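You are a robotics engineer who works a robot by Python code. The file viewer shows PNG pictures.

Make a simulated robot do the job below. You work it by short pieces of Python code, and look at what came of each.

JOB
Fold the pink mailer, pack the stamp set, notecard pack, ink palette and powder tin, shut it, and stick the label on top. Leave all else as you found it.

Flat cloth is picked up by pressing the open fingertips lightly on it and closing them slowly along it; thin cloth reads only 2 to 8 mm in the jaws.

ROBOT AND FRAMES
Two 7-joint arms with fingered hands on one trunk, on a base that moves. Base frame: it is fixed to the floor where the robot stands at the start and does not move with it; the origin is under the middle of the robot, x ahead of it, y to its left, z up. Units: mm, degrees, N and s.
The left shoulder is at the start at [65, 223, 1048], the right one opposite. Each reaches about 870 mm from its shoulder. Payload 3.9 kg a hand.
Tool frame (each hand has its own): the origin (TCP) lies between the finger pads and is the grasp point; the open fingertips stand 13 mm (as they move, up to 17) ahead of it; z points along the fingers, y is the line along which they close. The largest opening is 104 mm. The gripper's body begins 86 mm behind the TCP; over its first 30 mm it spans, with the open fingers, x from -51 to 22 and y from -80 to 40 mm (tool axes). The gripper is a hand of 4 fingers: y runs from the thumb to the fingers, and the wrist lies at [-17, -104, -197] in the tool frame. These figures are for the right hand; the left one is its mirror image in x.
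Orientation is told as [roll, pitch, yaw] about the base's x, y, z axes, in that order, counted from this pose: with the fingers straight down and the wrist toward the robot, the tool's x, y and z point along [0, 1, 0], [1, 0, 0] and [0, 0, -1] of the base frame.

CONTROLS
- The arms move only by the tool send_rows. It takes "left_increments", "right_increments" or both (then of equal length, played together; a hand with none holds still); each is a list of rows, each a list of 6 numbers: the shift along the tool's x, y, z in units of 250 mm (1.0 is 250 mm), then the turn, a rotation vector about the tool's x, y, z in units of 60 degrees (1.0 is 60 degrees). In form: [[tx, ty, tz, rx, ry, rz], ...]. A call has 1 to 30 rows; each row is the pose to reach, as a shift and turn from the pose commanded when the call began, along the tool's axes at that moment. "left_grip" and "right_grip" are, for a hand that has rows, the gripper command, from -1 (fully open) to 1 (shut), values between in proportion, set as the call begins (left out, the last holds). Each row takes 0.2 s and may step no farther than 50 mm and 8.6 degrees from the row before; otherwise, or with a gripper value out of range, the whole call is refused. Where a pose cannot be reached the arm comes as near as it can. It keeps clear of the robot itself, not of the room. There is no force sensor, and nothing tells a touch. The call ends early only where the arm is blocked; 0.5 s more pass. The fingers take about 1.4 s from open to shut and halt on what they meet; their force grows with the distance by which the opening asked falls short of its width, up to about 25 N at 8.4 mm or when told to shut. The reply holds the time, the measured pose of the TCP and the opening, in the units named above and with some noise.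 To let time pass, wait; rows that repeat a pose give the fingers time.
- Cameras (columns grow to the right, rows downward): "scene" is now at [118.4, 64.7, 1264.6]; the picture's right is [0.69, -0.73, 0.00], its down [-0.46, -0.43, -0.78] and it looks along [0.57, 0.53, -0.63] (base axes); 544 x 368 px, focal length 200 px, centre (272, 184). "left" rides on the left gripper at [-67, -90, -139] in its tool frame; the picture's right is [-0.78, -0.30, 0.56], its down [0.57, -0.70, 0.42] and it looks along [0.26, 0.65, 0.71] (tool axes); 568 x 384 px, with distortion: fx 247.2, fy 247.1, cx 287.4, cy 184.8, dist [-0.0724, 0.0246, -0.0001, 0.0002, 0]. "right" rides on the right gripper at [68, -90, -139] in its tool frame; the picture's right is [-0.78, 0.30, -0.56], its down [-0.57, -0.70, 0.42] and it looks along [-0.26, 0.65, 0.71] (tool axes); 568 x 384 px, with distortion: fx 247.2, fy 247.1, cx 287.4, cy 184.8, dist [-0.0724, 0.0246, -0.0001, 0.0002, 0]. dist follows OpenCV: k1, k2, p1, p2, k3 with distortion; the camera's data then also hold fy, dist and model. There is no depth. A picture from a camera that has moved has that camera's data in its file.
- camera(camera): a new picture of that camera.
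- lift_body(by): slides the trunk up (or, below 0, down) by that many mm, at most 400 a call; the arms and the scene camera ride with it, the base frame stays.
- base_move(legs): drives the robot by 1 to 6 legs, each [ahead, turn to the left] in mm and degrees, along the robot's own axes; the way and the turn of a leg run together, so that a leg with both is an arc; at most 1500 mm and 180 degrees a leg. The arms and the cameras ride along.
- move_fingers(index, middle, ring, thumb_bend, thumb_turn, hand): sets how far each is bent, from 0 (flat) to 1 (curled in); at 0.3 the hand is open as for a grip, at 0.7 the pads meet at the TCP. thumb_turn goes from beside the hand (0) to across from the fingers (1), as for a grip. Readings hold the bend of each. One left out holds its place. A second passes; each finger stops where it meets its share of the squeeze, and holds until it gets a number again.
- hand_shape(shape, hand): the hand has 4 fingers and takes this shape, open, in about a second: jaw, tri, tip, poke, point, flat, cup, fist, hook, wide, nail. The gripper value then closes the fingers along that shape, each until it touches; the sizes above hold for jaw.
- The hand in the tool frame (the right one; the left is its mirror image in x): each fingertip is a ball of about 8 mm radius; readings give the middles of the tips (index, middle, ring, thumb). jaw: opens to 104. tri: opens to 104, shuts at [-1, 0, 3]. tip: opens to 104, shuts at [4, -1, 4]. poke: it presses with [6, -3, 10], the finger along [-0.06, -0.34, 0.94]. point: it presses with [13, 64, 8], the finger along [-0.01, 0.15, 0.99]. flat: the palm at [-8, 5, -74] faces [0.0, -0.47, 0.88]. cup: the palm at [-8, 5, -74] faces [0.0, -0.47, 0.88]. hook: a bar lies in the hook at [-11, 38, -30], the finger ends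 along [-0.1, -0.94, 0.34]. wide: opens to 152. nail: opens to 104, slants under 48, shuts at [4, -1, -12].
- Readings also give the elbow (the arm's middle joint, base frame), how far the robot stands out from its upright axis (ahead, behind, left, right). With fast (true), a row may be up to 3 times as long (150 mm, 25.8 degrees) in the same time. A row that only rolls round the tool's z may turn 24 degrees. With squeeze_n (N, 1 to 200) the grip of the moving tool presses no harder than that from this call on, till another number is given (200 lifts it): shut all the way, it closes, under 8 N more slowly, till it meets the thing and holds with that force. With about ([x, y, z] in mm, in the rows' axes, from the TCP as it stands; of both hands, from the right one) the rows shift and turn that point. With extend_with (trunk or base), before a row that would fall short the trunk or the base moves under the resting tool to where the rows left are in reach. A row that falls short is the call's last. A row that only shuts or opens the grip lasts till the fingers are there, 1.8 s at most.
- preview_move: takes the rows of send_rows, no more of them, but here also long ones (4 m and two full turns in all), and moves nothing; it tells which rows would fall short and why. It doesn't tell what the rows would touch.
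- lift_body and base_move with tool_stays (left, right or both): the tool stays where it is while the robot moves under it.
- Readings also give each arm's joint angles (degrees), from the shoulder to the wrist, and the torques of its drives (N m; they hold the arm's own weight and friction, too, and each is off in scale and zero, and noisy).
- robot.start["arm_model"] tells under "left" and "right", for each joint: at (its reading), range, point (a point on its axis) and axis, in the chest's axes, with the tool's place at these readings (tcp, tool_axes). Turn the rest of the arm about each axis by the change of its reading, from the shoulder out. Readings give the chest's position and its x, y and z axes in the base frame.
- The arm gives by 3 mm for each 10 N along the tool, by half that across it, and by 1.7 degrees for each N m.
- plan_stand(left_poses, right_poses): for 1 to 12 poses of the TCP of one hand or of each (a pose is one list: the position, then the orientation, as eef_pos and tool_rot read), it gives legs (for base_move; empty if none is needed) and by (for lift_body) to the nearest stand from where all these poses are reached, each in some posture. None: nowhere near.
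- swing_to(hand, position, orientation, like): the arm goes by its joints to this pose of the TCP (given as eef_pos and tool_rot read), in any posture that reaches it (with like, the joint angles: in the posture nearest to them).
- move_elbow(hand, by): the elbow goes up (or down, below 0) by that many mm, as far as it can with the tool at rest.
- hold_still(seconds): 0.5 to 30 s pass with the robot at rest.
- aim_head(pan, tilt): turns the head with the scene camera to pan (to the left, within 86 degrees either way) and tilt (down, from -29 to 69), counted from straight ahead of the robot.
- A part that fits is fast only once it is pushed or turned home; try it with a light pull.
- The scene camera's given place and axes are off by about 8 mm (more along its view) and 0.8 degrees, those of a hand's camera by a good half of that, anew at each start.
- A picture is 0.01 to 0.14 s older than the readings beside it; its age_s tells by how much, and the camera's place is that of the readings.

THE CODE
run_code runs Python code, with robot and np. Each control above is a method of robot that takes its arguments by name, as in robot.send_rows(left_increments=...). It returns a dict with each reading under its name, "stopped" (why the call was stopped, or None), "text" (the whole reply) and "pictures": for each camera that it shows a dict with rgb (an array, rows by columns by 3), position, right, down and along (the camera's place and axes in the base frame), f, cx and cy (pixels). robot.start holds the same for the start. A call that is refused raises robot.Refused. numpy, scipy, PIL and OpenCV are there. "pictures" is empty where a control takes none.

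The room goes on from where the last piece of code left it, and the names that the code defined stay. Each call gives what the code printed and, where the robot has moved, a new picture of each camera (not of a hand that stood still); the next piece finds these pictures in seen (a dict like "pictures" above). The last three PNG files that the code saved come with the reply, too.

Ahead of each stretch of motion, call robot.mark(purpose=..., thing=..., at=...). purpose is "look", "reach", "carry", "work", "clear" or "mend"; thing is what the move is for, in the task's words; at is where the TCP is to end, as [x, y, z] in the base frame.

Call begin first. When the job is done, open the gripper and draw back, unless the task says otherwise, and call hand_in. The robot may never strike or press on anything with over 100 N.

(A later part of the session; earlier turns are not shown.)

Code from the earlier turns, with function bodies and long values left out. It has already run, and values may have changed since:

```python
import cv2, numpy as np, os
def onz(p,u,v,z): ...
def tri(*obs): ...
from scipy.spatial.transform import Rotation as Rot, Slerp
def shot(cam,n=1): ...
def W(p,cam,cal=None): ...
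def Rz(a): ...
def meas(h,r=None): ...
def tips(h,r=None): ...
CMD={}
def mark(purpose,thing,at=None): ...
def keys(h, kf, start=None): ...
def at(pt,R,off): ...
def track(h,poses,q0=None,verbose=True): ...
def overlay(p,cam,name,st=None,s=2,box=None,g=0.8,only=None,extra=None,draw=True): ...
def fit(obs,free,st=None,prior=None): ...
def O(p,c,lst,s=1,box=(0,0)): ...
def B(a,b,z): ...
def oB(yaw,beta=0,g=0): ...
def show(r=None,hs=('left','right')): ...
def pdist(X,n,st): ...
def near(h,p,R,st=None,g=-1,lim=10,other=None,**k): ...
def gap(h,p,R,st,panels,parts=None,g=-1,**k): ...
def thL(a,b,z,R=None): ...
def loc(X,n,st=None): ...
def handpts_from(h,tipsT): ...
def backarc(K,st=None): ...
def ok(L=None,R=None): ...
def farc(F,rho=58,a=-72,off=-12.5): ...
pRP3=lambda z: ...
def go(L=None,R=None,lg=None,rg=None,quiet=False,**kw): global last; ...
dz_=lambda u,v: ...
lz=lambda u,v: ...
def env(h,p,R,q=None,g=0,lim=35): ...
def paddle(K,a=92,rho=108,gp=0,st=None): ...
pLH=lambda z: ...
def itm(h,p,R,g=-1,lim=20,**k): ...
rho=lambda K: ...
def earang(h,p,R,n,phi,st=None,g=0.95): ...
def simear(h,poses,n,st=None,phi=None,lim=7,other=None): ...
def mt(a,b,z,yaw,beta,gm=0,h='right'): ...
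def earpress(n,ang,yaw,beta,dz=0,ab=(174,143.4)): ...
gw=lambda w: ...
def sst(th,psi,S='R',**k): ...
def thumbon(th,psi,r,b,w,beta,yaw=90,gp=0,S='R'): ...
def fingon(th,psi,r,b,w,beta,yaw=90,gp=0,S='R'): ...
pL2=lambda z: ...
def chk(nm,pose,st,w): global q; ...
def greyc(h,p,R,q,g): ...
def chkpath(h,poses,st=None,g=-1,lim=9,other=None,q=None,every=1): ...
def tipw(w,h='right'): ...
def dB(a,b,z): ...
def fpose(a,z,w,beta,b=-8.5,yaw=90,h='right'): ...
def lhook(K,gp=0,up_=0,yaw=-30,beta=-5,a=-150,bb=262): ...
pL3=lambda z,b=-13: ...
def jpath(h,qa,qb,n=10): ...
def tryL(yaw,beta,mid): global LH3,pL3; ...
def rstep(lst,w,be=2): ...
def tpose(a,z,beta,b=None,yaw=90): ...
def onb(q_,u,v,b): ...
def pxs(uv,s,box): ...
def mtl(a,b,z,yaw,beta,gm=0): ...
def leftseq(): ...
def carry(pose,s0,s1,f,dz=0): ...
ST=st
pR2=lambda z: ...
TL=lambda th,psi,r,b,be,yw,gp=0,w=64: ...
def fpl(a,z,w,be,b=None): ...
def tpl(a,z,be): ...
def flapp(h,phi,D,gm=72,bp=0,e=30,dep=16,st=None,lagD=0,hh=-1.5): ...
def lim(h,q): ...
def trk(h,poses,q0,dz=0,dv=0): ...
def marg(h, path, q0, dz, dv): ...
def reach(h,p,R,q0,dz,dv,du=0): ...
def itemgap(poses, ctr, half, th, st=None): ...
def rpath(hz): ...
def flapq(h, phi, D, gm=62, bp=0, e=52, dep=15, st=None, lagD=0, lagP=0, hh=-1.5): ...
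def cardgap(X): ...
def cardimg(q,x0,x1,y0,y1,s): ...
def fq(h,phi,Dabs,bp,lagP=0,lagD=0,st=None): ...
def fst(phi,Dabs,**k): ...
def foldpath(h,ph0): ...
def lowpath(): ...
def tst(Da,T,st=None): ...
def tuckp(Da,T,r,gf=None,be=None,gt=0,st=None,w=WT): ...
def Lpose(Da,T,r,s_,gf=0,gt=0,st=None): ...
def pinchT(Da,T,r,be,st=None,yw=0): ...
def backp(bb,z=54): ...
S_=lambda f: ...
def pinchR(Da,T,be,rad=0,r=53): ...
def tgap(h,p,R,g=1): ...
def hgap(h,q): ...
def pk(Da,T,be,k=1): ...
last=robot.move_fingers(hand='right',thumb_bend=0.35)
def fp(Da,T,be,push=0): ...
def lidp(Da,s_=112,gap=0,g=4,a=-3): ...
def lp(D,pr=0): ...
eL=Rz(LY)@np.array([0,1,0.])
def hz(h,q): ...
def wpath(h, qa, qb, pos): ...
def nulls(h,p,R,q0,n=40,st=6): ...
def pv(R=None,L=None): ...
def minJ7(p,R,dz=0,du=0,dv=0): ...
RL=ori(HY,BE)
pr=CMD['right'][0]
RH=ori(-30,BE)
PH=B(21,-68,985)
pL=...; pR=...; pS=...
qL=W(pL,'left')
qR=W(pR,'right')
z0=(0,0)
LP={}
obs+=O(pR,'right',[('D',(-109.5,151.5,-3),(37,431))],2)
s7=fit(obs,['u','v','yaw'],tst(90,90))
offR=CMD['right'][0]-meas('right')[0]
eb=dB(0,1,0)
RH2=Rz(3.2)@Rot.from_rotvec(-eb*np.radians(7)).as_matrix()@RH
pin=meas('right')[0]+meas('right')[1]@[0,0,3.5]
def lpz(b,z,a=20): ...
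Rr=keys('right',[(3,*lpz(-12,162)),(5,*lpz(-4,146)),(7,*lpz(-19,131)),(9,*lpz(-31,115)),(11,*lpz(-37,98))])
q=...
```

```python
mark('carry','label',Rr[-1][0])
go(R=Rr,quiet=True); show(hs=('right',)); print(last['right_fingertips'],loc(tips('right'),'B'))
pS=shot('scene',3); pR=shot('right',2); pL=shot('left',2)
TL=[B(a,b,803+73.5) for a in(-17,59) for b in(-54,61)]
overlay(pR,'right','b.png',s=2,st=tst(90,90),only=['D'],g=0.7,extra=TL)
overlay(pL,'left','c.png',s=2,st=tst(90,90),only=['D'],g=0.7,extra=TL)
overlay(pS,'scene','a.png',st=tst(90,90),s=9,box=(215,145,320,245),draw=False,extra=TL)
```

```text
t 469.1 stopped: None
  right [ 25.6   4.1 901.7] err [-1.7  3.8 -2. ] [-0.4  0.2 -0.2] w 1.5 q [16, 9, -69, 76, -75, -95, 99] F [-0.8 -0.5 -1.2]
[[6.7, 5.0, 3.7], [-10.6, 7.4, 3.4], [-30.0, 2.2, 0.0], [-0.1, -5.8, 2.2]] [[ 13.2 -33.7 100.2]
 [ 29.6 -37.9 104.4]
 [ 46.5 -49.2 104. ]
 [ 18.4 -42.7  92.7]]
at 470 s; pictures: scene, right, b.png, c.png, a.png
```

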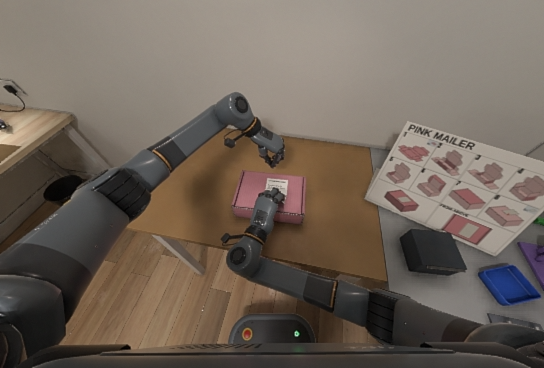

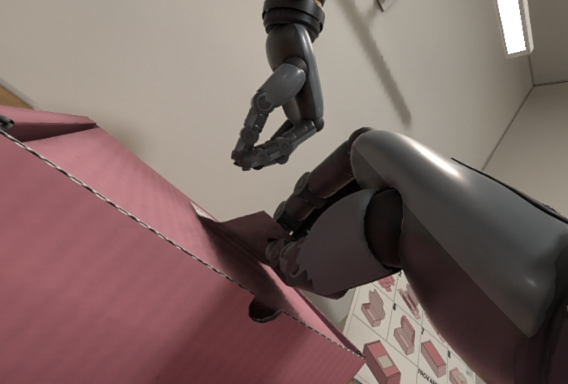

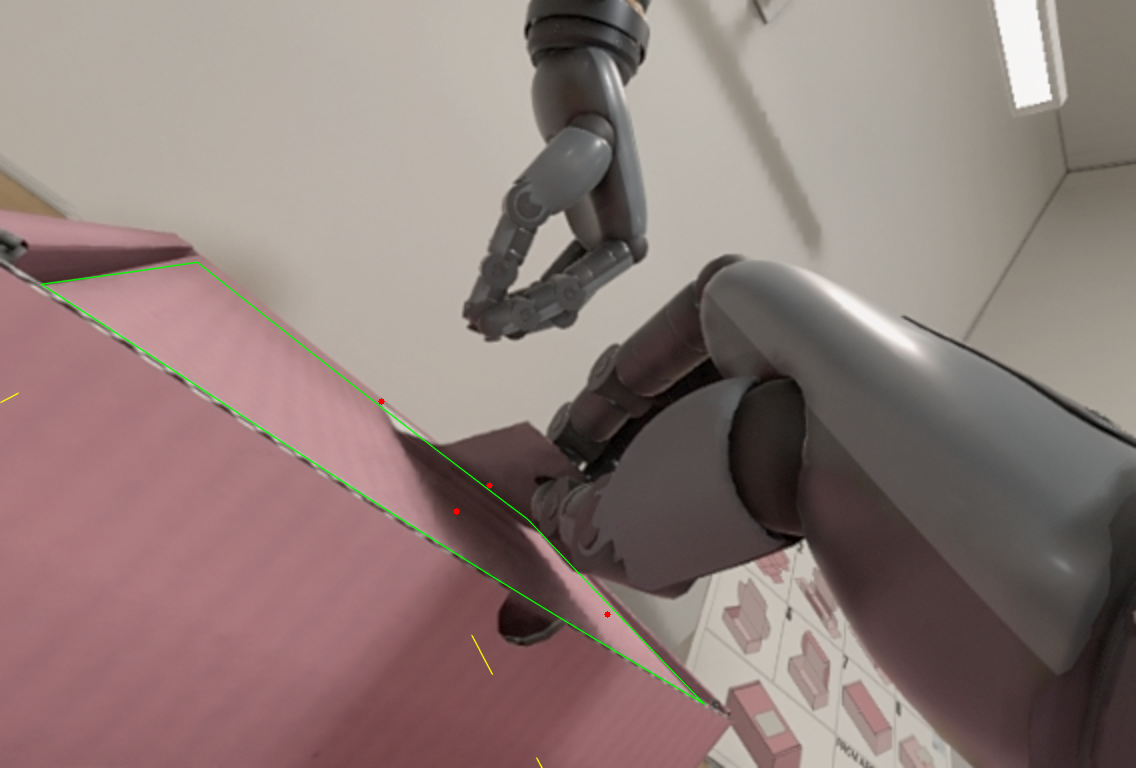

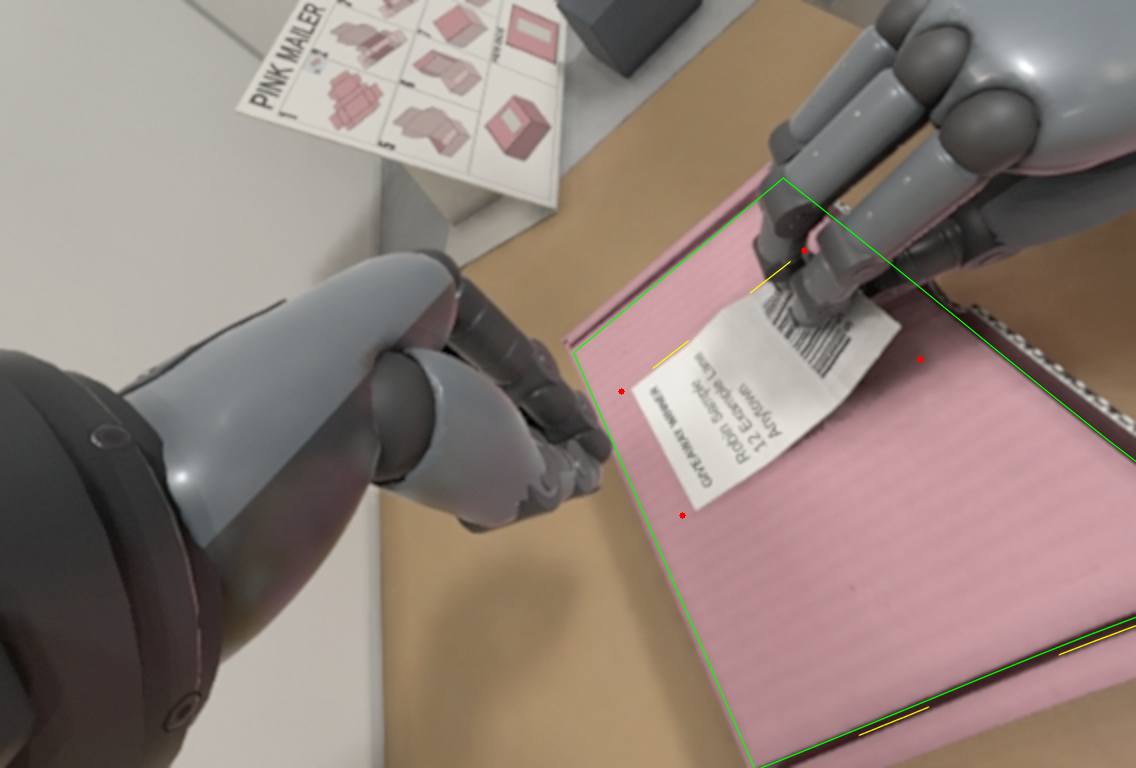

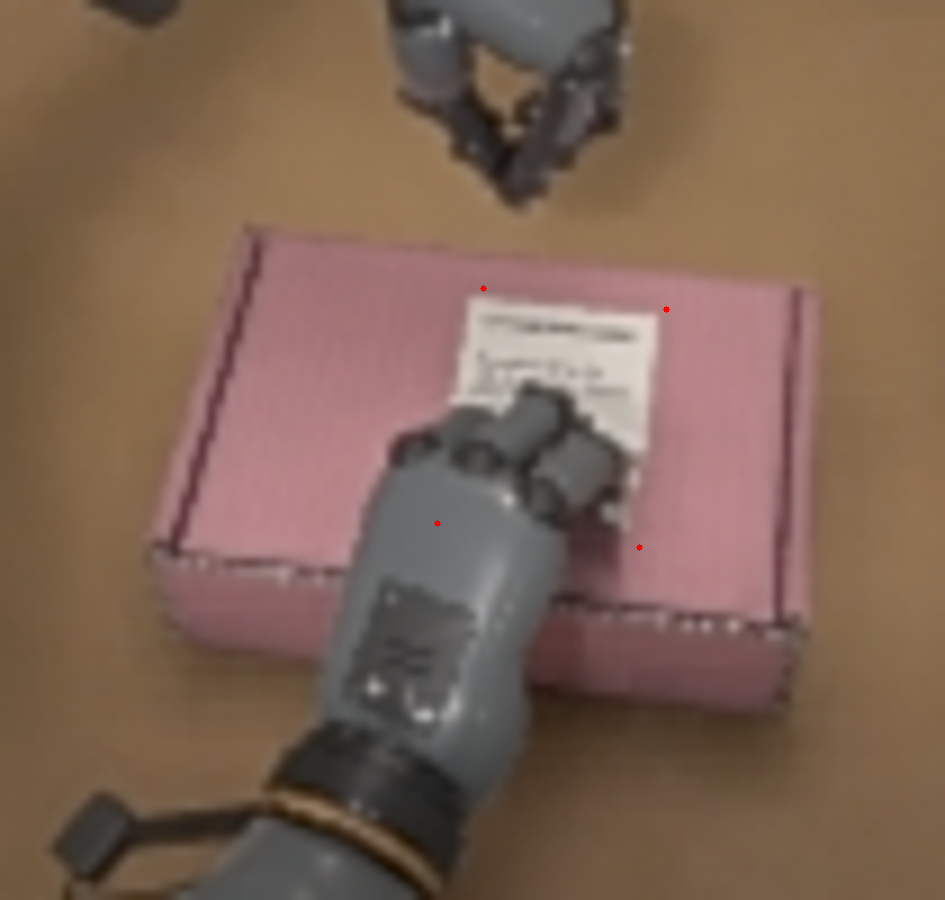

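```python
qL=W(pL,'left')
fl=loc(onz(qL,*pxs((697,510),2,z0),876),'B'); fr=loc(onz(qL,*pxs((631,387),2,z0),876),'B'); print(fl,fr)
AC=(fl[0]+fr[0])/2; BF=(fl[1]+fr[1])/2
offL=CMD['left'][0]-meas('left')[0]; print(offL.round(1)); RP=oB(-90,0,1)
def lq(b,z,a=None): return B((AC-3) if a is None else a,b,803+z)+offL,RP
Ll=keys('left',[(2,*lq(BF-12,112)),(4,*lq(BF-18,90)),(6,*lq(BF-18,81.5))])
chkpath('left',Ll,st=tst(91,90),g=1,lim=4,other=(*meas('right'),1),every=2)
if ok(L=Ll):
    mark('work','label',Ll[-1][0])
    go(L=Ll,quiet=True); show(); print(loc(tips('left'),'B'))
```

```text
[-18.7  53.8  73. ] [57.8 55.2 73. ]
[-3.2 -2.4  0. ]
0 [  7  48 126] [56, 27, -49, 56, -87, 71, 104]    
2 [14 35 99] [54, 26, -50, 55, -87, 69, 104]    
4 [14 34 84] [53, 26, -51, 54, -86, 68, 103] idx/D-:1 mid/D-:1 rng/D-:4 th/D-:2   
5 [14 34 82] [53, 26, -52, 54, -86, 68, 102] idx/D-:-2 mid/D-:-2 rng/D-:1 th/D-:-1   
steps {'left': (np.float64(26.2), np.float64(1.5))} 6
every row is in reach
left fingertips at the last pose, as now bent (base frame): [[727.0, 520.0, 880.0], [722.0, 537.0, 881.0], [718.0, 556.0, 884.0], [717.0, 527.0, 883.0]]
t 473.5 stopped: None
  left [ 36.1  78.6 889.8] err [ 2.5 -0.   5.3] [ 0.4 -0.4 -0.2] w 0.1 q [52, 25, -50, 54, -87, 68, 102] F [ 0.1 -0.1 -8.8]
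  right [ 25.8   3.6 901.9] err [-1.4  3.4 -1.8] [-0.5  0.2 -0.2] w 0.0 q [16, 9, -69, 76, -75, -95, 99] F [-1.2  0.1 -0.2]
[[20.5 27.3 82.9]
 [20.2 45.9 83.3]
 [21.8 64.1 86.8]
 [13.  36.4 85.6]]
at 473 s; pictures: scene, left
```

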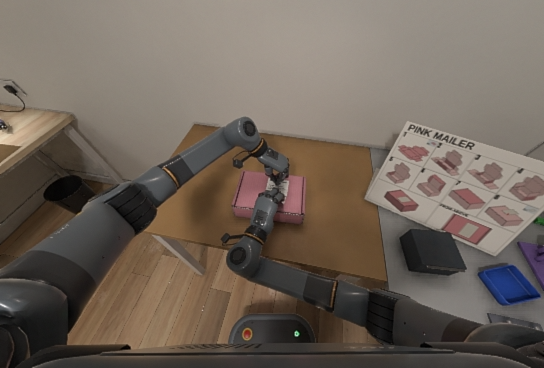

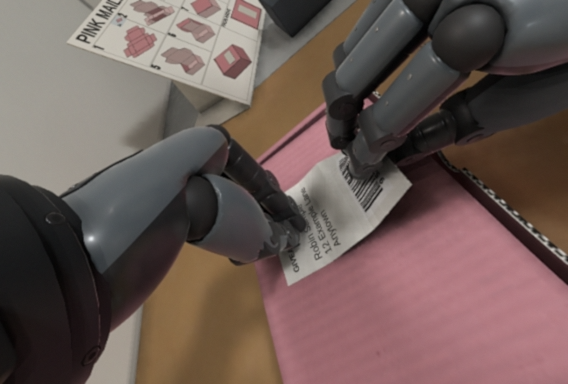

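```python
offR=CMD['right'][0]-meas('right')[0]; pr=CMD['right'][0]
RS=oB(-17,-54); wS=16
IS=np.array([7.3,16,4.]); MS=np.array([-11,16,4.2])
pS_=at(B(14,-92.5,803+56),RS,IS)+offR
Rr=keys('right',[(1,pr+[0,0,2],RH2),(2,pr+dB(0,-3,3),RH2),(4,pr+dB(-4,-32,3),RH2),(6,pr+dB(-4,-70,-12),RS),(8,pS_+dB(0,-8,1),RS),(9,pS_,RS)])
q=np.array(last['right_joint angles'])
for i,(p,R) in enumerate(Rr):
    q=track('right',[(p,R)],q,verbose=False); print(i,loc(p-offR,'B'),q.round().astype(int).tolist(),hgap('right',q),near('right',p-offR,R,st=tst(91,90),g=gw(wS),lim=6,other=(*meas('left'),1)))
print(near('left',*lq(-50,84),st=tst(91,90),g=gw(36),lim=-5,other=(pS_,RS,gw(wS))))
ok(R=Rr)
```

```text
0 [ 18.3 -41.7 100.9] [16, 9, -69, 77, -77, -94, 99] 49 
1 [ 18.3 -44.7 101.9] [15, 9, -68, 78, -78, -94, 98] 51 
2 [ 16.5 -56.2 101.9] [13, 8, -69, 78, -79, -95, 98] 57 
3 [ 14.3 -73.7 101.9] [11, 8, -69, 79, -81, -95, 97] 69 
4 [ 13.9 -96.   97.1] [8, 8, -70, 82, -82, -96, 99] 89 
5 [  14.3 -111.7   86.9] [5, 8, -70, 83, -83, -95, 103] 102 
6 [  15.6 -114.    64.3] [4, 7, -70, 78, -84, -95, 107] 97 
7 [  17.3 -114.7   46.4] [3, 6, -70, 75, -84, -94, 110] 96 
8 [  17.3 -106.7   45.4] [3, 6, -68, 74, -84, -93, 110] 88 idx/F-:3
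idx/OTHER mid:30
steps {'right': (np.float64(22.8), np.float64(4.0))} 9
every row is in reach
right fingertips at the last pose, as now bent (base frame): [[754.0, 397.0, 851.0], [772.0, 398.0, 853.0], [791.0, 391.0, 851.0], [761.0, 390.0, 843.0]]
at 473 s; pictures: scene
```

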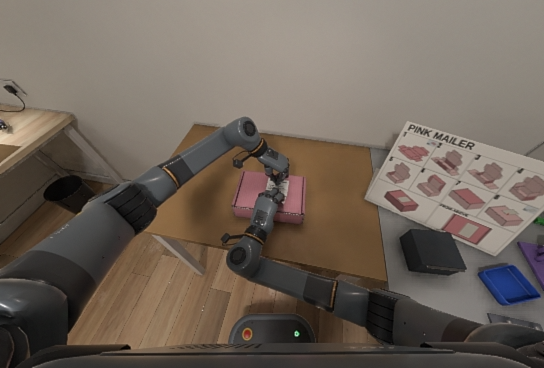

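```python
pS_=pS_+dB(0,-3,0)
Rr=keys('right',[(1,pr+[0,0,2],RH2),(2,pr+dB(0,-3,3),RH2),(4,pr+dB(-4,-32,3),RH2),(6,pr+dB(-4,-68,-12),RS),(8,pS_+dB(0,-6,1),RS),(9,pS_,RS)])
if ok(R=Rr):
    mark('clear','label',pS_)
    go(R=Rr,rg=gw(wS),quiet=True); show(); print(loc(tips('right'),'B'))
    pS=shot('scene',3); pL=shot('left',2)
    overlay(pL,'left','c.png',s=2,draw=False,g=0.7,extra=TL)
    overlay(pS,'scene','a.png',st=tst(90,90),s=9,box=(215,145,320,245),draw=False,extra=TL)
```

```text
steps {'right': (np.float64(23.0), np.float64(4.0))} 9
every row is in reach
right fingertips at the last pose, as now bent (base frame): [[755.0, 394.0, 851.0], [773.0, 395.0, 853.0], [792.0, 388.0, 851.0], [762.0, 387.0, 843.0]]
t 475.8 stopped: None
  left [ 35.6  78.7 886.9] err [2.1 0.1 2.4] [ 0.1 -0.2 -0.3] w 0.1 q [52, 25, -50, 54, -87, 68, 103] F [ 1.   2.8 -8. ]
  right [ 14.  -62.2 849.5] err [-1.3  4.5 -0.7] [-0.1 -0.2 -0.2] w 17.5 q [9, 8, -74, 74, -77, -98, 111] F [-1.3  0.2 -1. ]
[[  13.4  -96.3   56.1]
 [  31.2 -100.2   58. ]
 [  49.4 -109.3   59.6]
 [  16.  -113.6   37.9]]
at 476 s; pictures: scene, right, c.png, a.png
```

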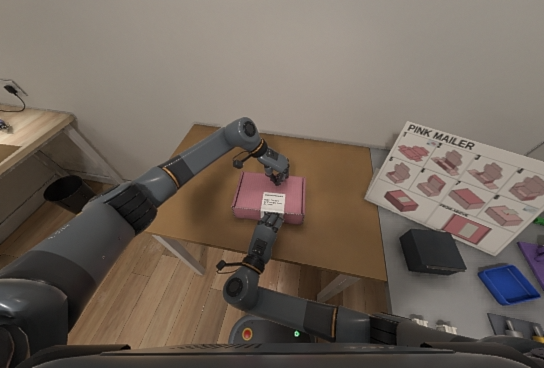

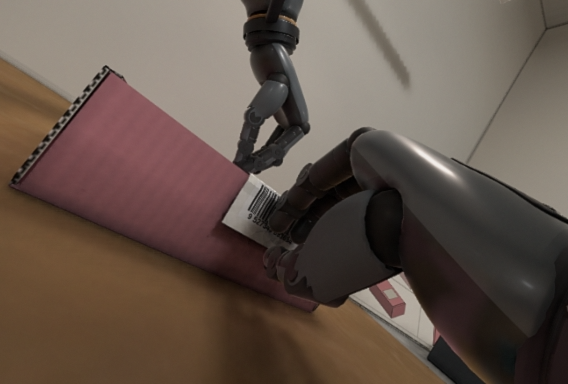

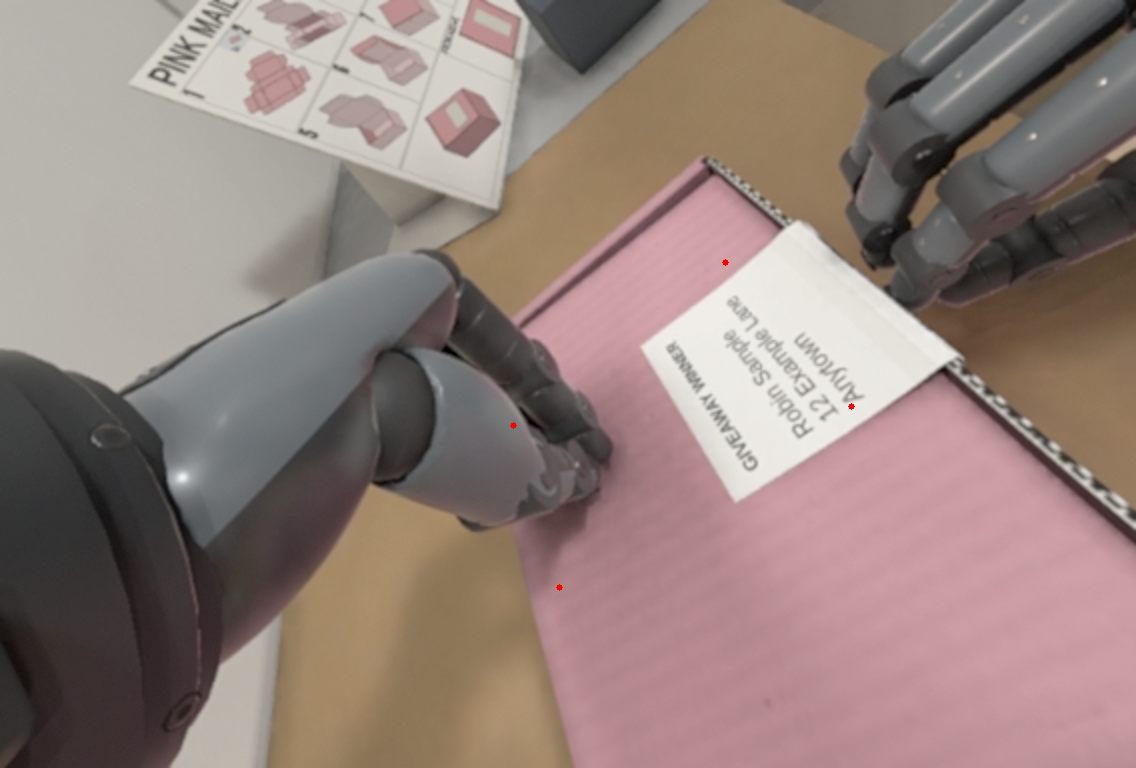

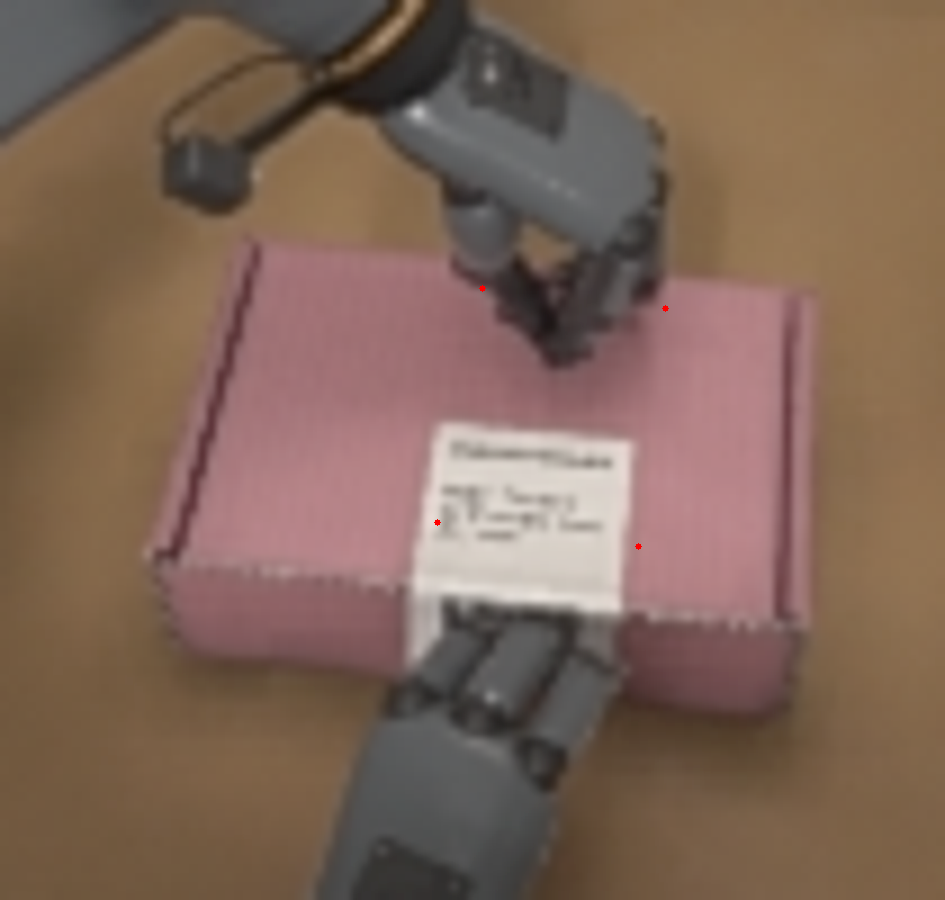

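```python
pR=shot('right',4); pL=shot('left',4)
overlay(pR,'right','b.png',s=8,box=(205,150,345,300),draw=False,g=0.6)
overlay(pL,'left','c.png',s=5,box=(300,60,540,270),draw=False,g=0.8)
print(last['right_fingertips'],last['right_bend'],loc(tips('left'),'B'))
qL=W(pL,'left')
for n,uv in[('farL',(736,501)),('farR',(640,347)),('foldL',(962,358)),('foldR',(800,222))]: print(n,loc(onz(qL,*pxs(uv,2,z0),876),'B'))
```

```text
[[7.3, 14.0, 2.9], [-10.9, 16.4, 3.1], [-30.9, 15.7, -0.5], [-0.3, -10.0, 0.8]] [0.67, 0.64, 0.64, 0.63, 1.0] [[20.  27.3 80.1]
 [19.8 45.9 80.3]
 [21.4 64.1 83.7]
 [12.6 36.4 82.7]]
farL [-22.9  -9.9  73. ]
farR [50.9 -7.5 73. ]
foldL [-22.4 -84.6  73. ]
foldR [ 52.6 -83.7  73. ]
at 476 s; pictures: b.png, c.png
```

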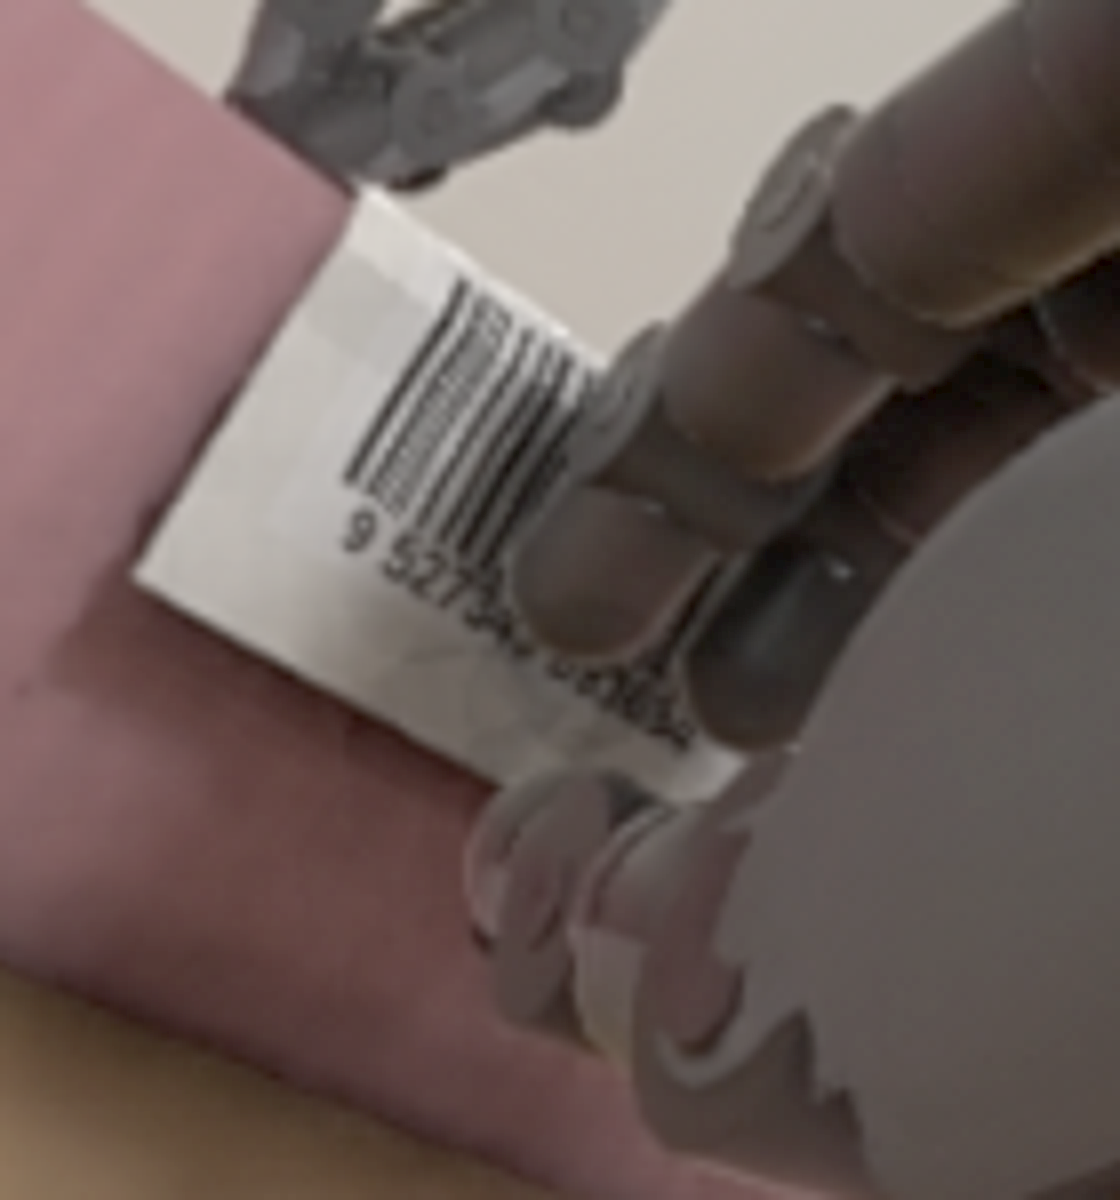

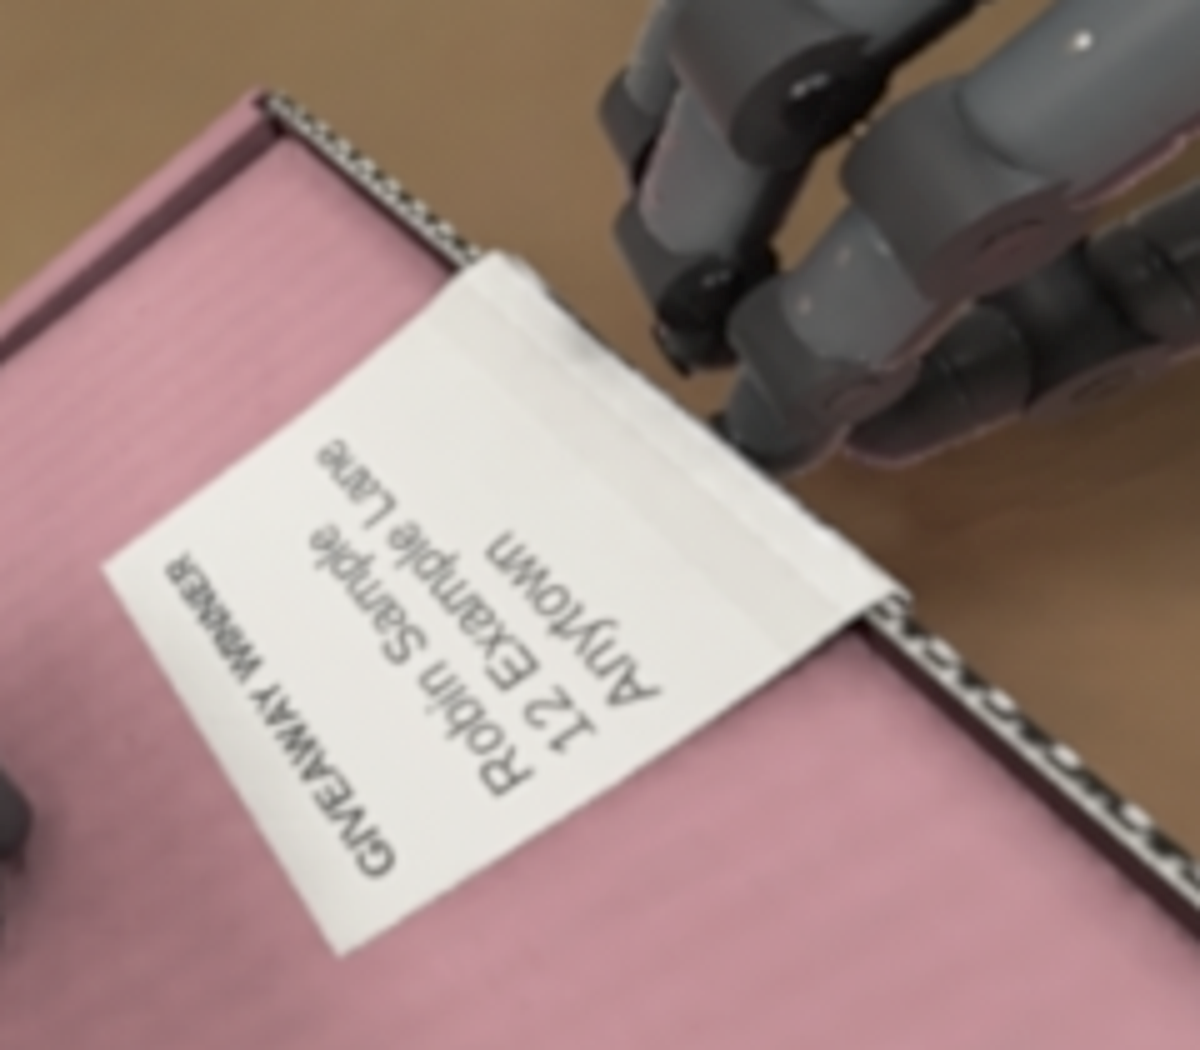

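```python
pr=CMD['right'][0]
Rr=keys('right',[(1,pr+dB(0,-16,0),RS),(3,pr+dB(0,-44,2),RS)])
if ok(R=Rr):
    mark('mend','label',Rr[-1][0])
    go(R=Rr,rg=gw(50),quiet=True); show(); print(last['right_fingertips'],loc(tips('right'),'B'))
    pR=shot('right',3); pL=shot('left',3); pS=shot('scene',3)
    overlay(pR,'right','b.png',s=6,box=(150,130,350,300),draw=False,g=0.6)
    overlay(pL,'left','c.png',s=4,box=(290,40,568,270),draw=False,g=0.8)
    overlay(pS,'scene','a.png',s=9,box=(215,145,320,245),draw=False,extra=TL)
```

```text
steps {'right': (np.float64(16.0), np.float64(0.0))} 3
every row is in reach
right fingertips at the last pose, as now bent (base frame): [[766.0, 358.0, 861.0], [785.0, 358.0, 862.0], [805.0, 355.0, 864.0], [773.0, 340.0, 840.0]]
t 477.2 stopped: None
  left [ 35.6  78.7 886.9] err [2.  0.1 2.4] [ 0.4 -0.3 -0.2] w 0.1 q [52, 25, -50, 54, -88, 68, 102] F [ 0.2  0.9 -6.7]
  right [   7.  -106.7  851.1] err [-1.1  3.4 -1.1] [-0.3 -0.  -0. ] w 49.2 q [5, 8, -78, 77, -80, -102, 110] F [-1.6  1.4 -0.5]
[[10.2, 32.0, 4.0], [-11.5, 32.6, 4.0], [-32.0, 32.3, 1.4], [-0.4, -34.3, 3.2]] [[  14.3 -129.4   71.5]
 [  35.1 -135.4   72. ]
 [  54.  -143.6   73.4]
 [  12.9 -170.7   18.6]]
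at 478 s; pictures: scene, right, b.png, c.png, a.png
```

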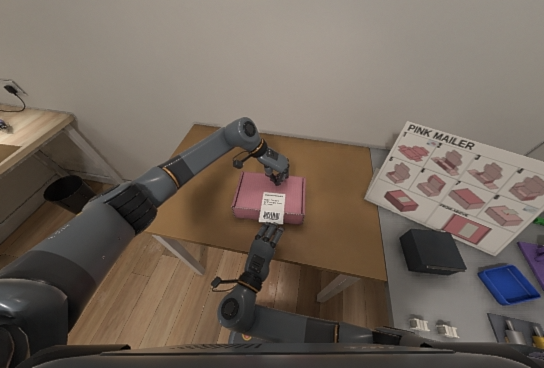

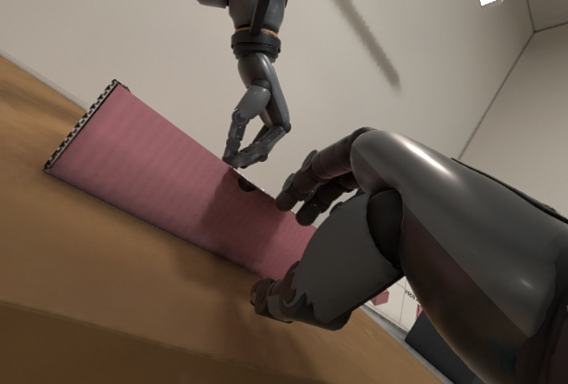

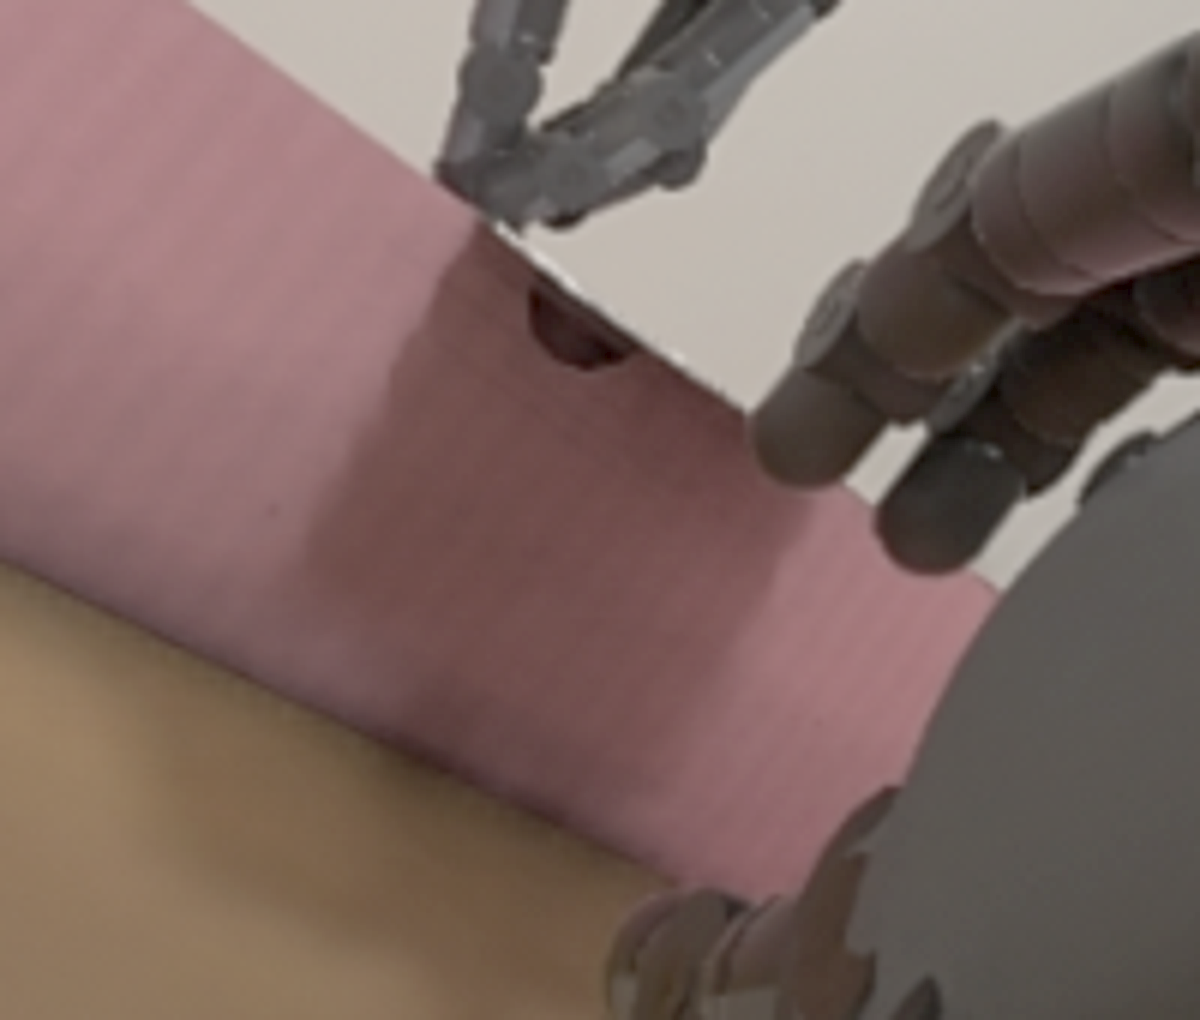

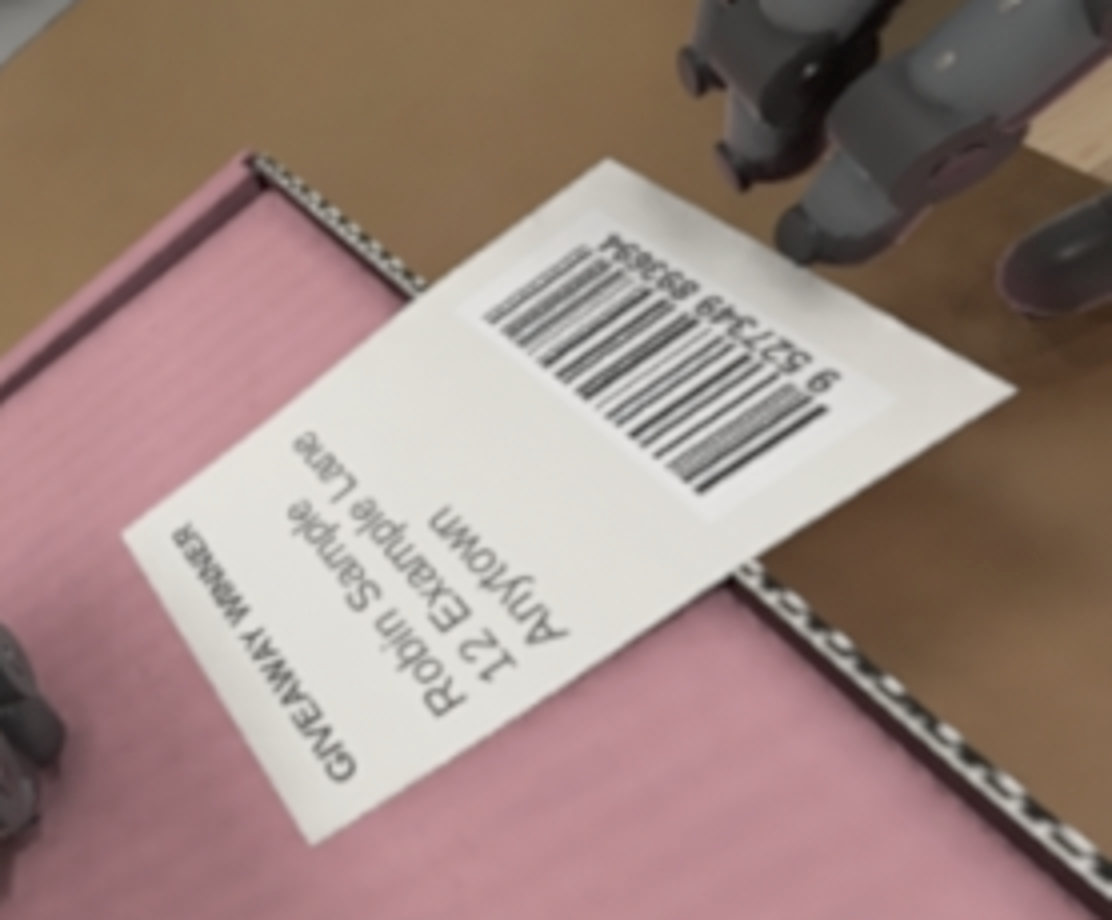

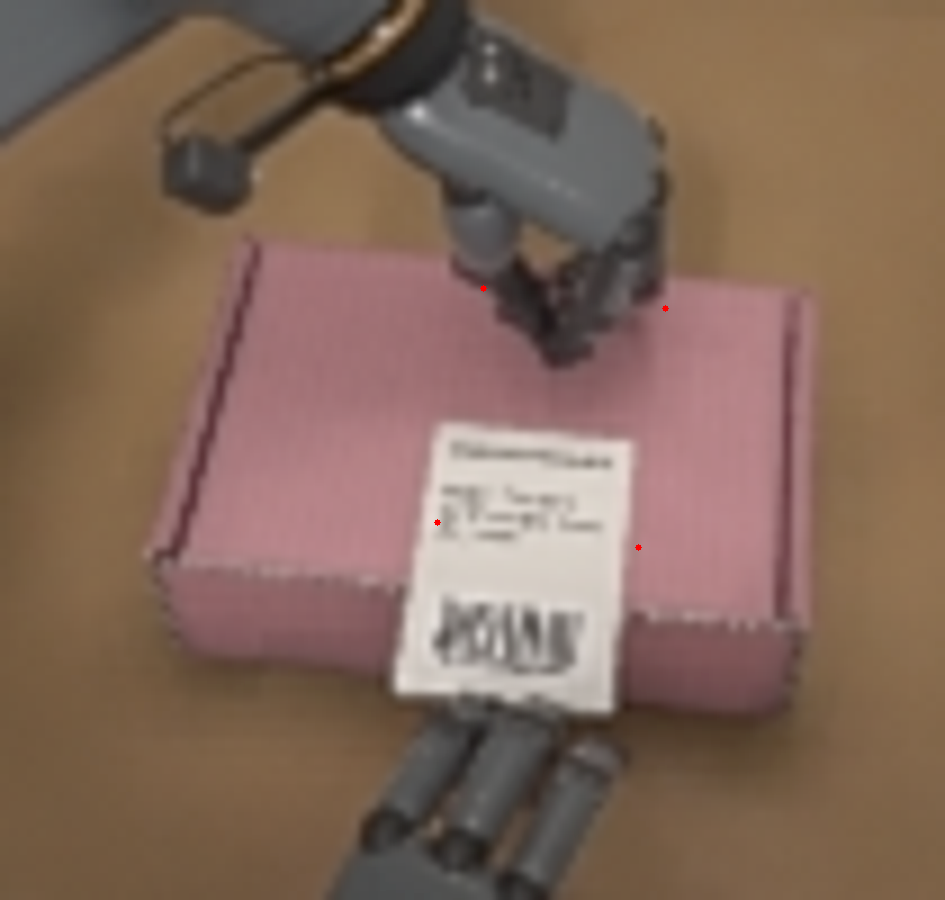

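```python
qL=W(pL,'left'); qS=W(pS,'scene'); bL=(290,40); bS=(215,145)
C={}
for n,a,b in[('farL',(313,847),(437,422)),('farR',(121,535),(634,440)),('nearL',(1018,390),(393,693)),('nearR',(608,157),(613,716))]:
    X,e=tri((qL,*pxs(a,4,bL)),(qS,*pxs(b,9,bS))); C[n]=onz(qL,*pxs(a,4,bL),876.5); print(n,loc(X,'B'),e,loc(C[n],'B'))
obs=O(pS,'scene',[('K',(-117.5,151.5,-3),(243,240)),('K',(117.5,151.5,-3),(814,291)),('F',(117.5,-151.3),(799,630)),('F',(-117.5,-151.3),(150,555)),('B',(120,-79,-3),(778,716))],9,bS)
obs+=O(pL,'left',[('F',(117.5,-151.3,-1.5),(255,157))],4,bL)
s8=fit(obs,['u','v','yaw'],tst(90,90))
d=(C['farL']+C['farR']-C['nearL']-C['nearR'])/2; print('label yaw',np.degrees(np.arctan2(-d[0],d[1])),np.linalg.norm(d))
```

```text
farL [-24.3 -10.   75.3] [0.1, 0.1] [-23.7  -9.7  73.5]
farR [52.2 -6.4 72.2] [1.0, 1.0] [50.2 -7.6 73.5]
nearL [ -20.6 -123.    68.4] [0.9, 0.9] [ -21.6 -119.8   73.5]
nearR [  57.  -121.1   68.1] [0.0, 0.0] [  52.3 -118.3   73.5]
{'u': (14.5, 1.5), 'v': (46.1, 1.4), 'yaw': (-8.0, 0.7)} res [0.8, -0.3, -0.9, -0.3, -0.2, -0.3, 1.4, 0.6, 0.2, 0.2, 0.4, 0.2]
label yaw -8.235167668150416 110.45970531510112
at 478 s; pictures: none, as the robot has not moved
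```

```python
NE=B(18,-121.7,803+69); ST.update(s8); print(loc(NE,'B'))
offR=CMD['right'][0]-meas('right')[0]; pr=CMD['right'][0]
RG=oB(-3,-58); eb=dB(0,1,0)
PG=at(NE+eb*14+[0,0,2],RG,(0,0,3.5))+offR
Rr=keys('right',[(1,pr+dB(0,-3,7),RS),(2,pr+dB(1,0,20),oB(-11,-56)),(4,PG+dB(0,-10,2),RG),(5,PG,RG)])
q=np.array(last['right_joint angles'])
for i,(p,R) in enumerate(Rr):
    q=track('right',[(p,R)],q,verbose=False); print(i,loc(p-offR+R@[10,32,4],'B'),loc(p-offR+R@[0,-34,3],'B'),q.round().astype(int).tolist(),hgap('right',q),near('right',p-offR,R,st=tst(91,90),g=gw(46),lim=8,other=(*meas('left'),1)))
if ok(R=Rr):
    mark('mend','label',PG)
    go(R=Rr,rg=gw(44),quiet=True); print(loc(tips('right'),'B'))
    pR0=shot('right',1)
    go(R=[CMD['right']],rg=1,squeeze_n=10,quiet=True); show(); print(last['right_fingertips'],loc(tips('right'),'B'))
    pR=shot('right',2); pL=shot('left',2)
    overlay(pR,'right','b.png',s=6,box=(150,130,350,300),draw=False,g=0.6)
    overlay(pL,'left','c.png',s=4,box=(290,40,568,270),draw=False,g=0.8)
```

```text
[  14.9 -120.5   69. ]
0 [  11.2 -131.3   78.6] [   8.2 -172.    25.8] [3, 8, -77, 79, -82, -101, 109] 138 
1 [   8.9 -129.6   92.4] [  11.5 -168.6   38.2] [4, 14, -78, 85, -84, -96, 108] 134 
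2 [   7.6 -115.9   97.6] [  13.  -153.6   42.8] [5, 17, -78, 87, -84, -92, 109] 118 
3 [  5.8 -98.6  99.9] [  13.9 -134.9   44.4] [7, 20, -77, 88, -84, -87, 110] 97 
4 [  5.8 -88.6  97.9] [  13.9 -124.9   42.4] [7, 20, -75, 87, -84, -86, 111] 87 
steps {'right': (np.float64(18.4), np.float64(7.6))} 5
every row is in reach
right fingertips at the last pose, as now bent (base frame): [[748.0, 405.0, 901.0], [768.0, 411.0, 902.0], [789.0, 413.0, 903.0], [767.0, 373.0, 846.0]]
[[   7.7  -89.8   94.8]
 [  28.   -90.3   95.6]
 [  48.2  -93.8   97. ]
 [  14.5 -123.    45. ]]
t 484.0 stopped: None
  left [ 35.6  78.6 886.9] err [ 2.1 -0.   2.4] [ 0.2 -0.3 -0.3] w 0.1 q [52, 25, -50, 54, -88, 68, 102] F [-0.3 -0.3 -6.2]
  right [ 13.8 -64.4 879.4] err [-1.2  3.3  2.4] [-0.1 -0.1 -0.1] w 0.0 q [12, 21, -80, 88, -79, -89, 111] F [-0.7  1.6 -5.2]
[[7.3, 4.6, 5.2], [-10.9, 6.2, 3.6], [-29.5, 2.8, 1.5], [0.5, -13.4, 3.8]] [[   7.7 -102.3   77.5]
 [  25.8 -103.8   79.8]
 [  44.2 -108.4   78. ]
 [  13.9 -113.4   63. ]]
at 484 s; pictures: scene, right, b.png, c.png
```

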